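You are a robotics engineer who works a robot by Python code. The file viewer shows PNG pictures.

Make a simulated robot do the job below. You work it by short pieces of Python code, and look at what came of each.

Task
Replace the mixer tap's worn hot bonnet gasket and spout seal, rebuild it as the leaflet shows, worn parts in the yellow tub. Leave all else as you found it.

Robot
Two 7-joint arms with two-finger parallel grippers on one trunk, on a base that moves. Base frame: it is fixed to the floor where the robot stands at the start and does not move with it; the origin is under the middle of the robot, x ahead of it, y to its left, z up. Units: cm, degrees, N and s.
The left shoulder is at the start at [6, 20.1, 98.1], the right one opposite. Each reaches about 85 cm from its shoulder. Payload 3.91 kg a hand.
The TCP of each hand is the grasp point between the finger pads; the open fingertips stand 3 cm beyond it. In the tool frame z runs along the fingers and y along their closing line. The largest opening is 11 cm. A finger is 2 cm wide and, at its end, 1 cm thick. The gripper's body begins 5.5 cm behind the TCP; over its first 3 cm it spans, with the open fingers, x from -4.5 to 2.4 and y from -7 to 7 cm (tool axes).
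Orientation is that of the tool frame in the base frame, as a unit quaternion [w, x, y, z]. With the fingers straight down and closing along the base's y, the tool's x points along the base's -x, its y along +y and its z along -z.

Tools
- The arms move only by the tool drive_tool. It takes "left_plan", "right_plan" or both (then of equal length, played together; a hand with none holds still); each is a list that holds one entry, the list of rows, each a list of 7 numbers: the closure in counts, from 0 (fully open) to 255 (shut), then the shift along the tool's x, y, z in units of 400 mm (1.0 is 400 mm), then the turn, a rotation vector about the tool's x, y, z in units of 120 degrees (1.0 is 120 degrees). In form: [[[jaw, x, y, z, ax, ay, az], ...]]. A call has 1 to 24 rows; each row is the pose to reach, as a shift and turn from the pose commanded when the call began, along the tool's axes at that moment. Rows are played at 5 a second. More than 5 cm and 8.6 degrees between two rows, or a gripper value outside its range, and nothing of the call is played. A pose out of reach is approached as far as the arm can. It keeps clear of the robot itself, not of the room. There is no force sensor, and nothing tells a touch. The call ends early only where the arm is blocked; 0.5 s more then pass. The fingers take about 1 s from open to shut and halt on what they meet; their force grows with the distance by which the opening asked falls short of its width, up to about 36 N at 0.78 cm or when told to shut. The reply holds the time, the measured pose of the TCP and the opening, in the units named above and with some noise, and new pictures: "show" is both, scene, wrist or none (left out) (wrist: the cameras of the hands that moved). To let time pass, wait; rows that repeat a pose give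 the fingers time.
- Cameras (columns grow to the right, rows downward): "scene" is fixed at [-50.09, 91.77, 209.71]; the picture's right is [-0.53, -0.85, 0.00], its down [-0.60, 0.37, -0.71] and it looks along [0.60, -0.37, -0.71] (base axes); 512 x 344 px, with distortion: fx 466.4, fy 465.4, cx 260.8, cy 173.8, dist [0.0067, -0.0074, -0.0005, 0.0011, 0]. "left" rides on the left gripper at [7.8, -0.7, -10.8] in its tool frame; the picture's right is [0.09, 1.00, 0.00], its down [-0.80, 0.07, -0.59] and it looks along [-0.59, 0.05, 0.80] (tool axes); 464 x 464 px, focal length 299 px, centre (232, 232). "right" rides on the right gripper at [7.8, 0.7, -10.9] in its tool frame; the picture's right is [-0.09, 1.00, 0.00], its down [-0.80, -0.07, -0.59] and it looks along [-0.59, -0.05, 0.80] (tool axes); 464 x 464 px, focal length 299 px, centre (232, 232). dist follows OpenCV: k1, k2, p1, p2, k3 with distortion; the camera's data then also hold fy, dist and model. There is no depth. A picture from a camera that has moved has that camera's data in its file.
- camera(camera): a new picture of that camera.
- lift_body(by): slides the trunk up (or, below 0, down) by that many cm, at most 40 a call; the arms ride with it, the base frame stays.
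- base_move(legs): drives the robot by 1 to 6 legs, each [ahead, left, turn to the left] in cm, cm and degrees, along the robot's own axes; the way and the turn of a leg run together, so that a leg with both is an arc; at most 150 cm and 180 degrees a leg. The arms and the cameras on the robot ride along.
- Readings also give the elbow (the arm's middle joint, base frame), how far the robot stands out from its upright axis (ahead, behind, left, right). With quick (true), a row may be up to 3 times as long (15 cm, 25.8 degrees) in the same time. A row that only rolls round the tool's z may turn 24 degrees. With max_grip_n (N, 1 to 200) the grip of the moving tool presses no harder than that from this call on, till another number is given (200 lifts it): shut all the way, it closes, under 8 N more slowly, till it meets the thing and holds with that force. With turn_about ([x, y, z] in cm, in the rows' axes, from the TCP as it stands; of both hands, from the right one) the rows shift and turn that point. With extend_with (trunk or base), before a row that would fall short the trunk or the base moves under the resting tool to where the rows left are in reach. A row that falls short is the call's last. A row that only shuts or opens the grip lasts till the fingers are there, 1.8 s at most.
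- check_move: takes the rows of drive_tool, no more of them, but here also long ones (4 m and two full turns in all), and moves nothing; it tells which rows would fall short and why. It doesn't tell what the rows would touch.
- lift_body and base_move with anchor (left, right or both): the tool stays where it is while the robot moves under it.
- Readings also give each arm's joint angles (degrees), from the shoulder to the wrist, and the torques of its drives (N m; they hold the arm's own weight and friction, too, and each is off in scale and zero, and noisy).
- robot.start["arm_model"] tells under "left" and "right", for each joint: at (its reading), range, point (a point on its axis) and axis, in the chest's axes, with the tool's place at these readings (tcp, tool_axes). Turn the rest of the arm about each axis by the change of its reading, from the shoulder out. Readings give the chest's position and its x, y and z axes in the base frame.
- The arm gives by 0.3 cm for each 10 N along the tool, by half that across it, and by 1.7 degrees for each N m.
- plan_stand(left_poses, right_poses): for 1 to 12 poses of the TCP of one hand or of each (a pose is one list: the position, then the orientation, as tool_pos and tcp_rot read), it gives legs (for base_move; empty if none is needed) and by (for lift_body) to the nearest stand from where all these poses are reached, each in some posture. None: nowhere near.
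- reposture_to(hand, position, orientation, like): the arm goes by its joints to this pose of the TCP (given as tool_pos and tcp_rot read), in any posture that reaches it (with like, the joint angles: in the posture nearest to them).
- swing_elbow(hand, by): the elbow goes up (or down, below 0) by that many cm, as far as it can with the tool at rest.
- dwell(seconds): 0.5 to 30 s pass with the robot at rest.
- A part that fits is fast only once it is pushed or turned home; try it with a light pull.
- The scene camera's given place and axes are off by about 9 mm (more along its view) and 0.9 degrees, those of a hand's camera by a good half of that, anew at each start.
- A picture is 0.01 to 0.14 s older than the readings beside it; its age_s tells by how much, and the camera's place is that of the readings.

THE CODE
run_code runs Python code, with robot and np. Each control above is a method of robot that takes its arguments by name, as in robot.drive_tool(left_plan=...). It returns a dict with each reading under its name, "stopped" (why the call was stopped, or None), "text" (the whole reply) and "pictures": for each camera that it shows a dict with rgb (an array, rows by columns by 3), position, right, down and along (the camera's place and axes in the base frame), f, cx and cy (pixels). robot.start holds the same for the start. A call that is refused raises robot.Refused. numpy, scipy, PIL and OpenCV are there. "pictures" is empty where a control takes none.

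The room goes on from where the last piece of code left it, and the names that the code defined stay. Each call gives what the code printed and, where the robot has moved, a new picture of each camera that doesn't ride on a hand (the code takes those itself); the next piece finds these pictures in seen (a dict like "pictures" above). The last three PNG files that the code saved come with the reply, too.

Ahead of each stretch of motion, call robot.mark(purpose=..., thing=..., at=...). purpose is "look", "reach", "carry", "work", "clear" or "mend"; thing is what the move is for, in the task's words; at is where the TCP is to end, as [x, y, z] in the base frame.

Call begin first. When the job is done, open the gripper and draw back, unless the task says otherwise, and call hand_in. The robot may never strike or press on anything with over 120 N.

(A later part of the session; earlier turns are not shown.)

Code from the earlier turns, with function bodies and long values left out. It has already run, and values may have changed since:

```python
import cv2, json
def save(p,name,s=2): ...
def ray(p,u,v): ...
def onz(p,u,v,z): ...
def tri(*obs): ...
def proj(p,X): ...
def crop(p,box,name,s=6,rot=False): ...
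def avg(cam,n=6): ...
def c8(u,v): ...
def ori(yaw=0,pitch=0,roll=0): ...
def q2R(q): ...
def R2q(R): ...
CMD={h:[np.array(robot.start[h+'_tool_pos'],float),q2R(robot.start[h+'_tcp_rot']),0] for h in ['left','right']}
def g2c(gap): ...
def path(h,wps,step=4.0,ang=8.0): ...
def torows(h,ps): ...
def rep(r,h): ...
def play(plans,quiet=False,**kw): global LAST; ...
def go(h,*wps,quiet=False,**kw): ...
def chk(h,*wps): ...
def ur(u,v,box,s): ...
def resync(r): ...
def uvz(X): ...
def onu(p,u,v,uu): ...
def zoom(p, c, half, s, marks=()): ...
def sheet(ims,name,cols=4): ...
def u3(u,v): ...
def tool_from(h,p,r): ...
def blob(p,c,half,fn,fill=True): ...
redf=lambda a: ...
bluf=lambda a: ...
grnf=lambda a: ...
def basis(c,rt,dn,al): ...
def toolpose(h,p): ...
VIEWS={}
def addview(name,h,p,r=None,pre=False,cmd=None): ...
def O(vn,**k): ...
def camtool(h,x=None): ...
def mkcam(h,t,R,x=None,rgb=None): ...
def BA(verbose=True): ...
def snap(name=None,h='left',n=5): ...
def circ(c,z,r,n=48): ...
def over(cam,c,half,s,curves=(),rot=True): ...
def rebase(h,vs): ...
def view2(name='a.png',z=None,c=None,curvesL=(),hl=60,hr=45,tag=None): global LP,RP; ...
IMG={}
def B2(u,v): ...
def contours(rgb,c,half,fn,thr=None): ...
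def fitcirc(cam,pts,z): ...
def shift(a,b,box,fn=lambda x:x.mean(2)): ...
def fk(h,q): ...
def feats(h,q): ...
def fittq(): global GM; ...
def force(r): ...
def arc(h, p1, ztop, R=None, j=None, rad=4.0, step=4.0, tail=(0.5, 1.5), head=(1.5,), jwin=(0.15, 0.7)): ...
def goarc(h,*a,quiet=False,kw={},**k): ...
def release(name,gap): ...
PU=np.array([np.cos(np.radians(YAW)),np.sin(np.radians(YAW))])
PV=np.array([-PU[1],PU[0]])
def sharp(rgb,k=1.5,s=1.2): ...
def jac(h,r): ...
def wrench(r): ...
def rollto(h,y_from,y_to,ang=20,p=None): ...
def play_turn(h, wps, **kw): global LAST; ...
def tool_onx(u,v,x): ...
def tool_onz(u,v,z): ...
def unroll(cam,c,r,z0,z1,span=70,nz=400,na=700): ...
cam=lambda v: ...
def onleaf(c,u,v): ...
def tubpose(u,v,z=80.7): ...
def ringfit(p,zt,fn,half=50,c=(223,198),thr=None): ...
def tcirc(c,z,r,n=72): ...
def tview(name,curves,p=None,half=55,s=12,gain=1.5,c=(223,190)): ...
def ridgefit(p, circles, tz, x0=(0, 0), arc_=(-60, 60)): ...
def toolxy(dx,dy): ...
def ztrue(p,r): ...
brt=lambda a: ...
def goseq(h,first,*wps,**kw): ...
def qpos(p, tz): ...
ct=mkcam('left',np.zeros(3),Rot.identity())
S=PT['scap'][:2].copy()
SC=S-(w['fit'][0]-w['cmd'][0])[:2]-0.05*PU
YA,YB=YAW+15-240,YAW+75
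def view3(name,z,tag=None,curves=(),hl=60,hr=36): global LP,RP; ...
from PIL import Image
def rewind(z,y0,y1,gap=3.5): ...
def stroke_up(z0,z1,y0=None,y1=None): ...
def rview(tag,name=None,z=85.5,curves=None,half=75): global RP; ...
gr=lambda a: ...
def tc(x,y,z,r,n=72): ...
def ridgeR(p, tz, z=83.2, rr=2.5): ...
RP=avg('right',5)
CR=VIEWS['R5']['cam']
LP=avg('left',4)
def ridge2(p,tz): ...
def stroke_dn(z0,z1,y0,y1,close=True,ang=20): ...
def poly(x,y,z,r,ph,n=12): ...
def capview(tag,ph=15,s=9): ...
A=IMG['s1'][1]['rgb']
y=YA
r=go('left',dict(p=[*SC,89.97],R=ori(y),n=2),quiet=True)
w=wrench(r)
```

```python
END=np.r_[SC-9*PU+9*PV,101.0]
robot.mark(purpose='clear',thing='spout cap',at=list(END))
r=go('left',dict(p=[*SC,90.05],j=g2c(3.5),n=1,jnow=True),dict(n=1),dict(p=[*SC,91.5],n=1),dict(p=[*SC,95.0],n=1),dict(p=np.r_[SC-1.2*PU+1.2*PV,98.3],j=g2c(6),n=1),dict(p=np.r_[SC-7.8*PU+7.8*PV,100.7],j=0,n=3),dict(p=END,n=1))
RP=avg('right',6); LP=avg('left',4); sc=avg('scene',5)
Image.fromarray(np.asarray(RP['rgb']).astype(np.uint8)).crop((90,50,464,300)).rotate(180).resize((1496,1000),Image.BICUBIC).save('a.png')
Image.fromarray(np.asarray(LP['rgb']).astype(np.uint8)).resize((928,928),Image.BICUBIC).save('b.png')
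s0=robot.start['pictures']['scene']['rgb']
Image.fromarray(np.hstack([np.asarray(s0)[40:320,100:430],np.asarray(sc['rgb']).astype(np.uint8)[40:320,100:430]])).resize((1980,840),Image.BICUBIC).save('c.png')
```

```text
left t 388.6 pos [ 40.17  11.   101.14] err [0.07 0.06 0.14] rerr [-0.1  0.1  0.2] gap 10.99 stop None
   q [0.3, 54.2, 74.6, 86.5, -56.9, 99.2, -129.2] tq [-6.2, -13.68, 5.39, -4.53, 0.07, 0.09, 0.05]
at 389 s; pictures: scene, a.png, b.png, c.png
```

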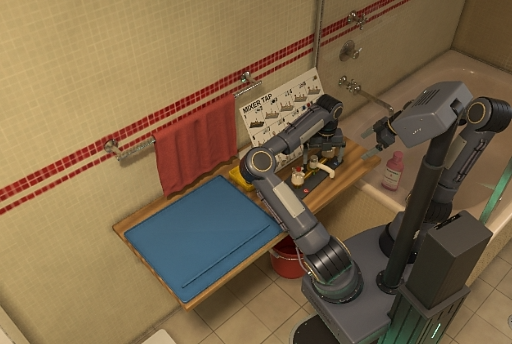

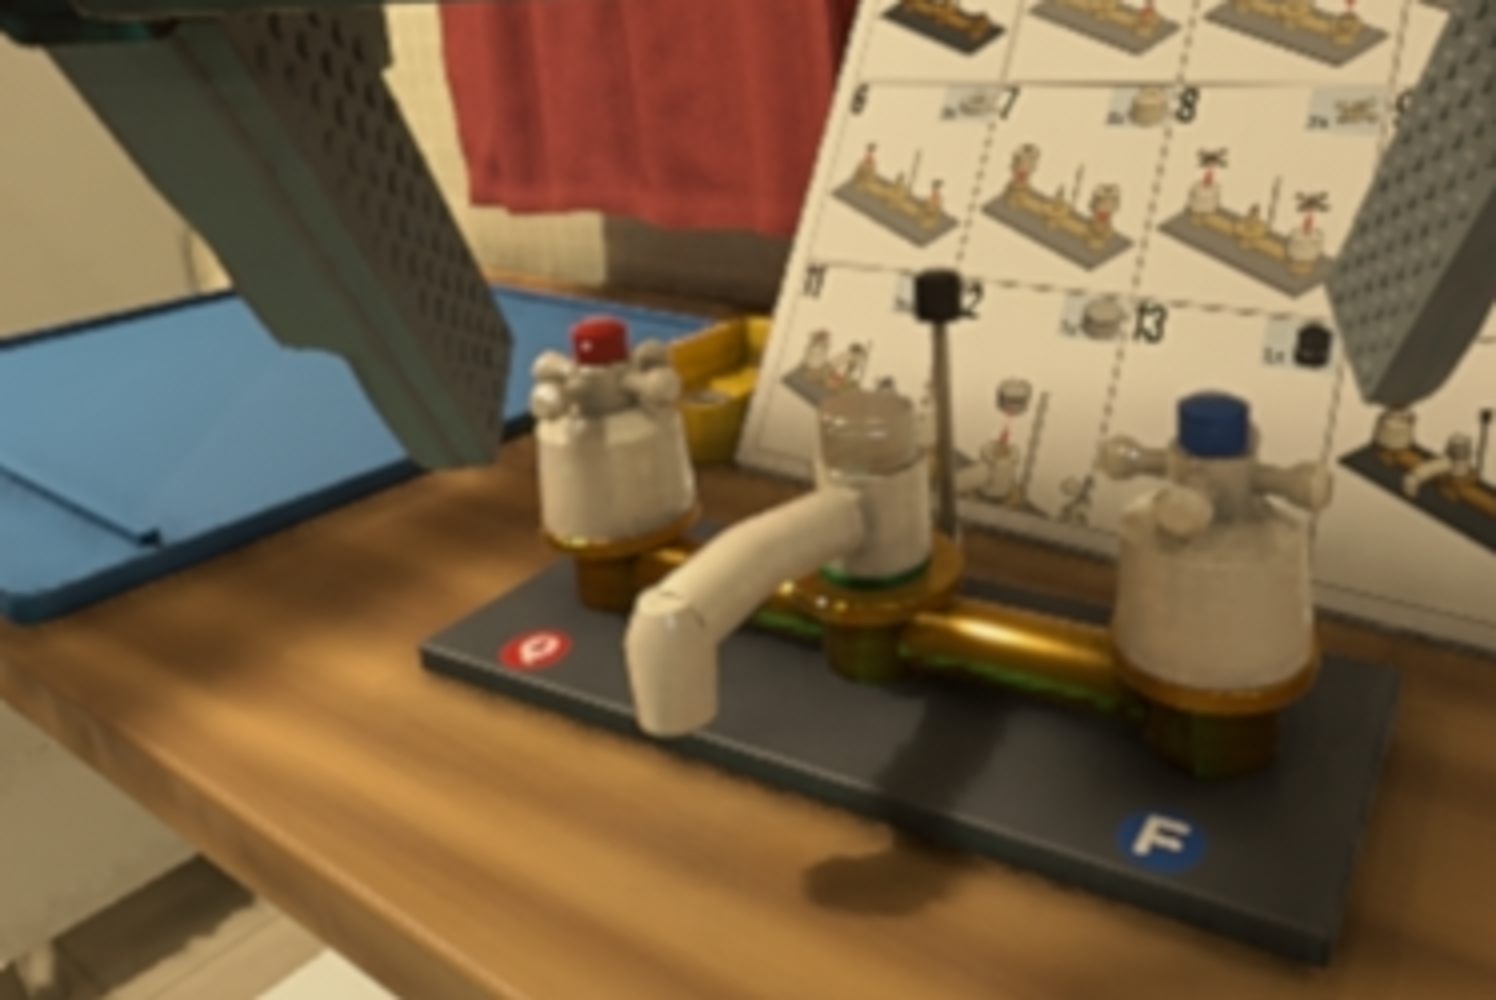

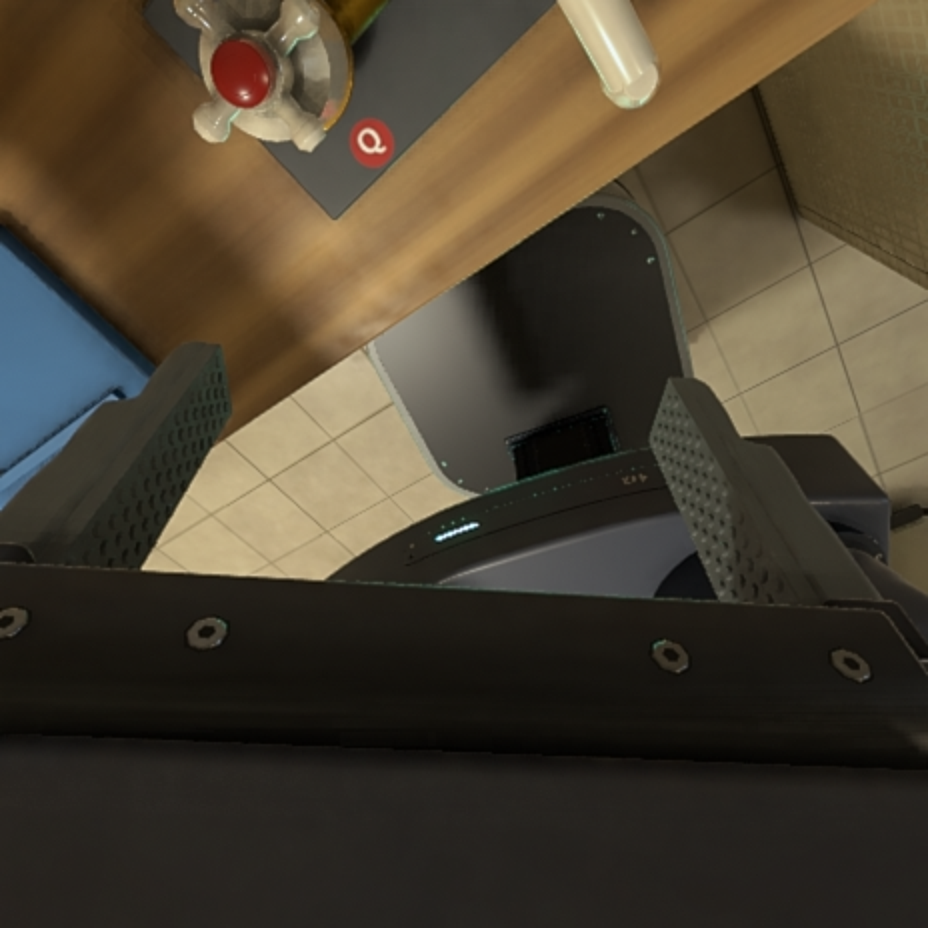

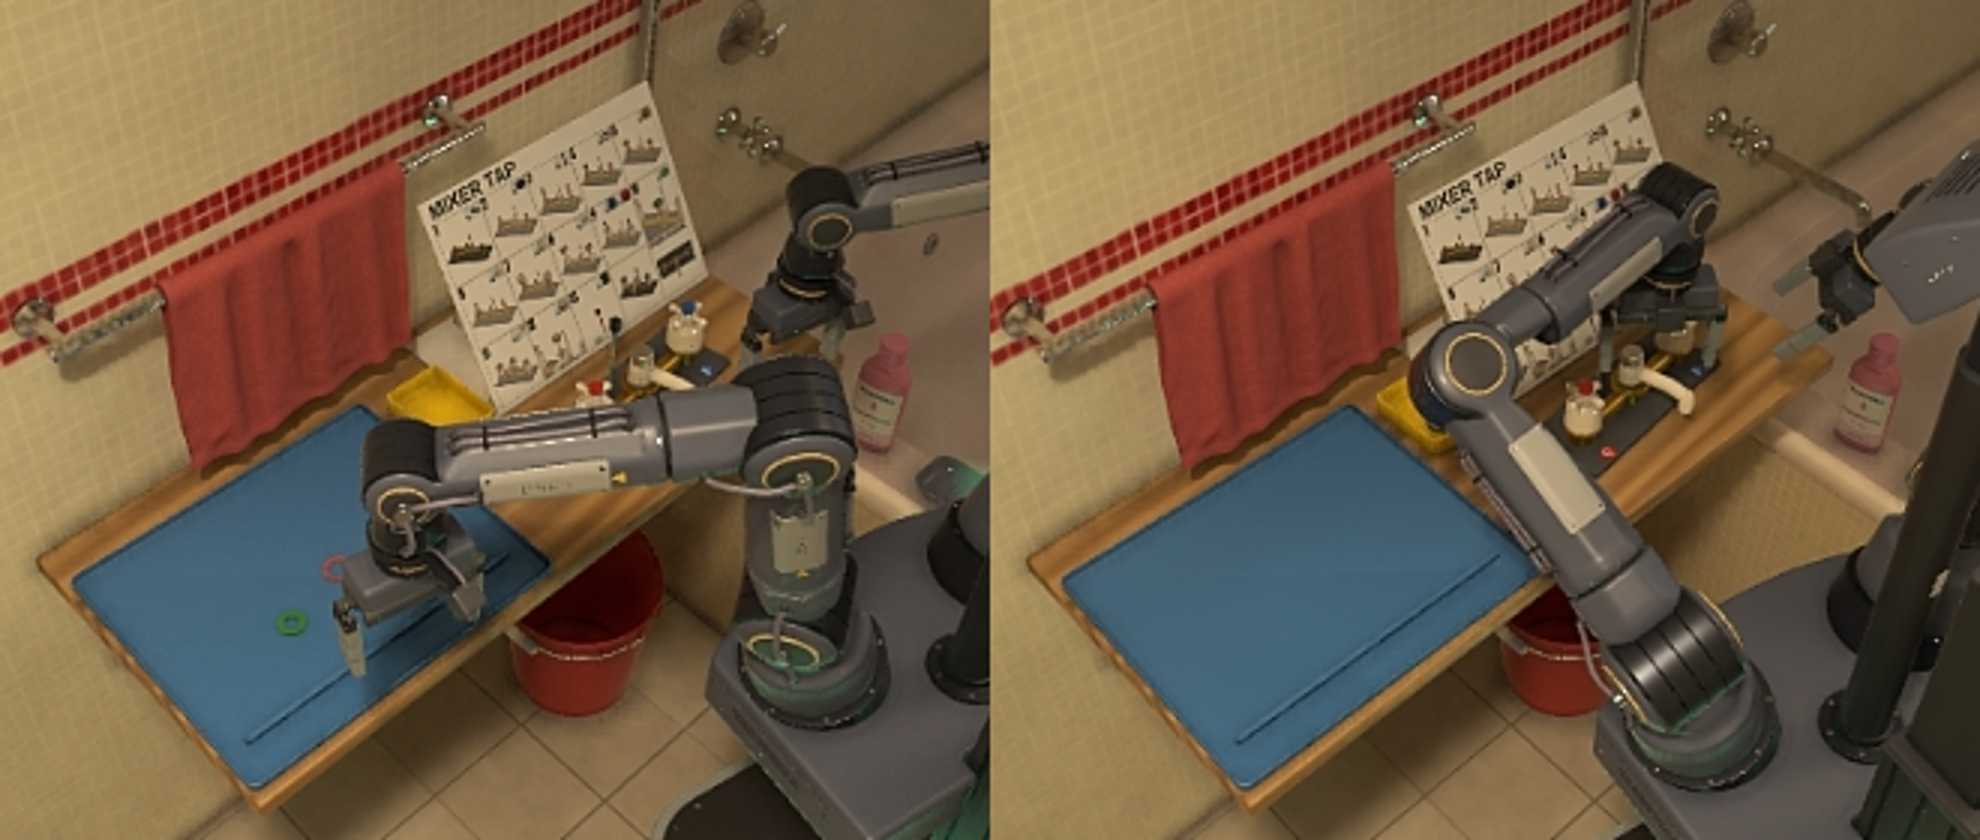

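```python
old=VIEWS['R5']['cam'].get('rgb'); print(list(VIEWS['R5'].keys()), old is not None)
if old is None: old=IMG['s0'][1]['rgb']
new=avg('right',8)['rgb']
d=shift(old,new,(222,128,262,146))[0]; print(d)
M=np.float32([[1,0,-d[0]],[0,1,-d[1]]]); new2=cv2.warpAffine(np.asarray(new).astype(np.uint8),M,(464,464),flags=cv2.INTER_CUBIC)
sheet([over(dict(CR,rgb=np.asarray(x).astype(np.uint8)),proj(CR,[*S,86]),36,11,[circ(S,88.12,1.37),circ(S,86.7,1.6)]) for x in (old,new2)],'a.png',2)
print('cap',shift(old,new2,(234,180,260,205)),'nozzle',shift(old,new2,(270,105,315,160)))
```

```text
['h', 't', 'R', 'pre', 'p', 'obs', 'cmd', 'fit', 'cam'] True
[0.18 1.87]
cap (array([-0.1 , -0.67]), 0.951) nozzle (array([0.25, 0.6 ]), 0.99)
at 389 s; pictures: a.png
```

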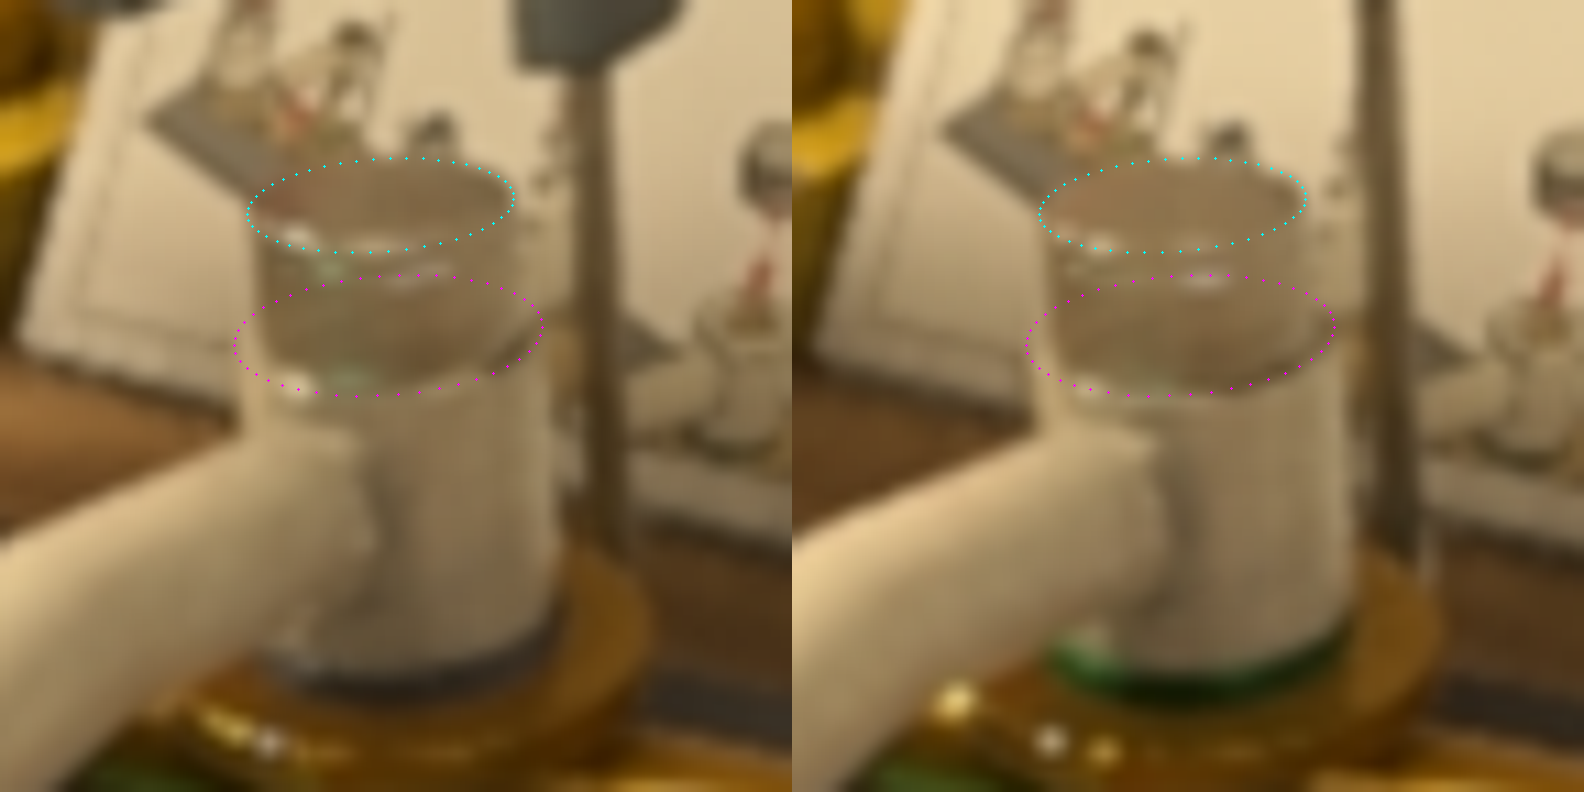

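Request:
hand_in()

```text
Handed in.
```

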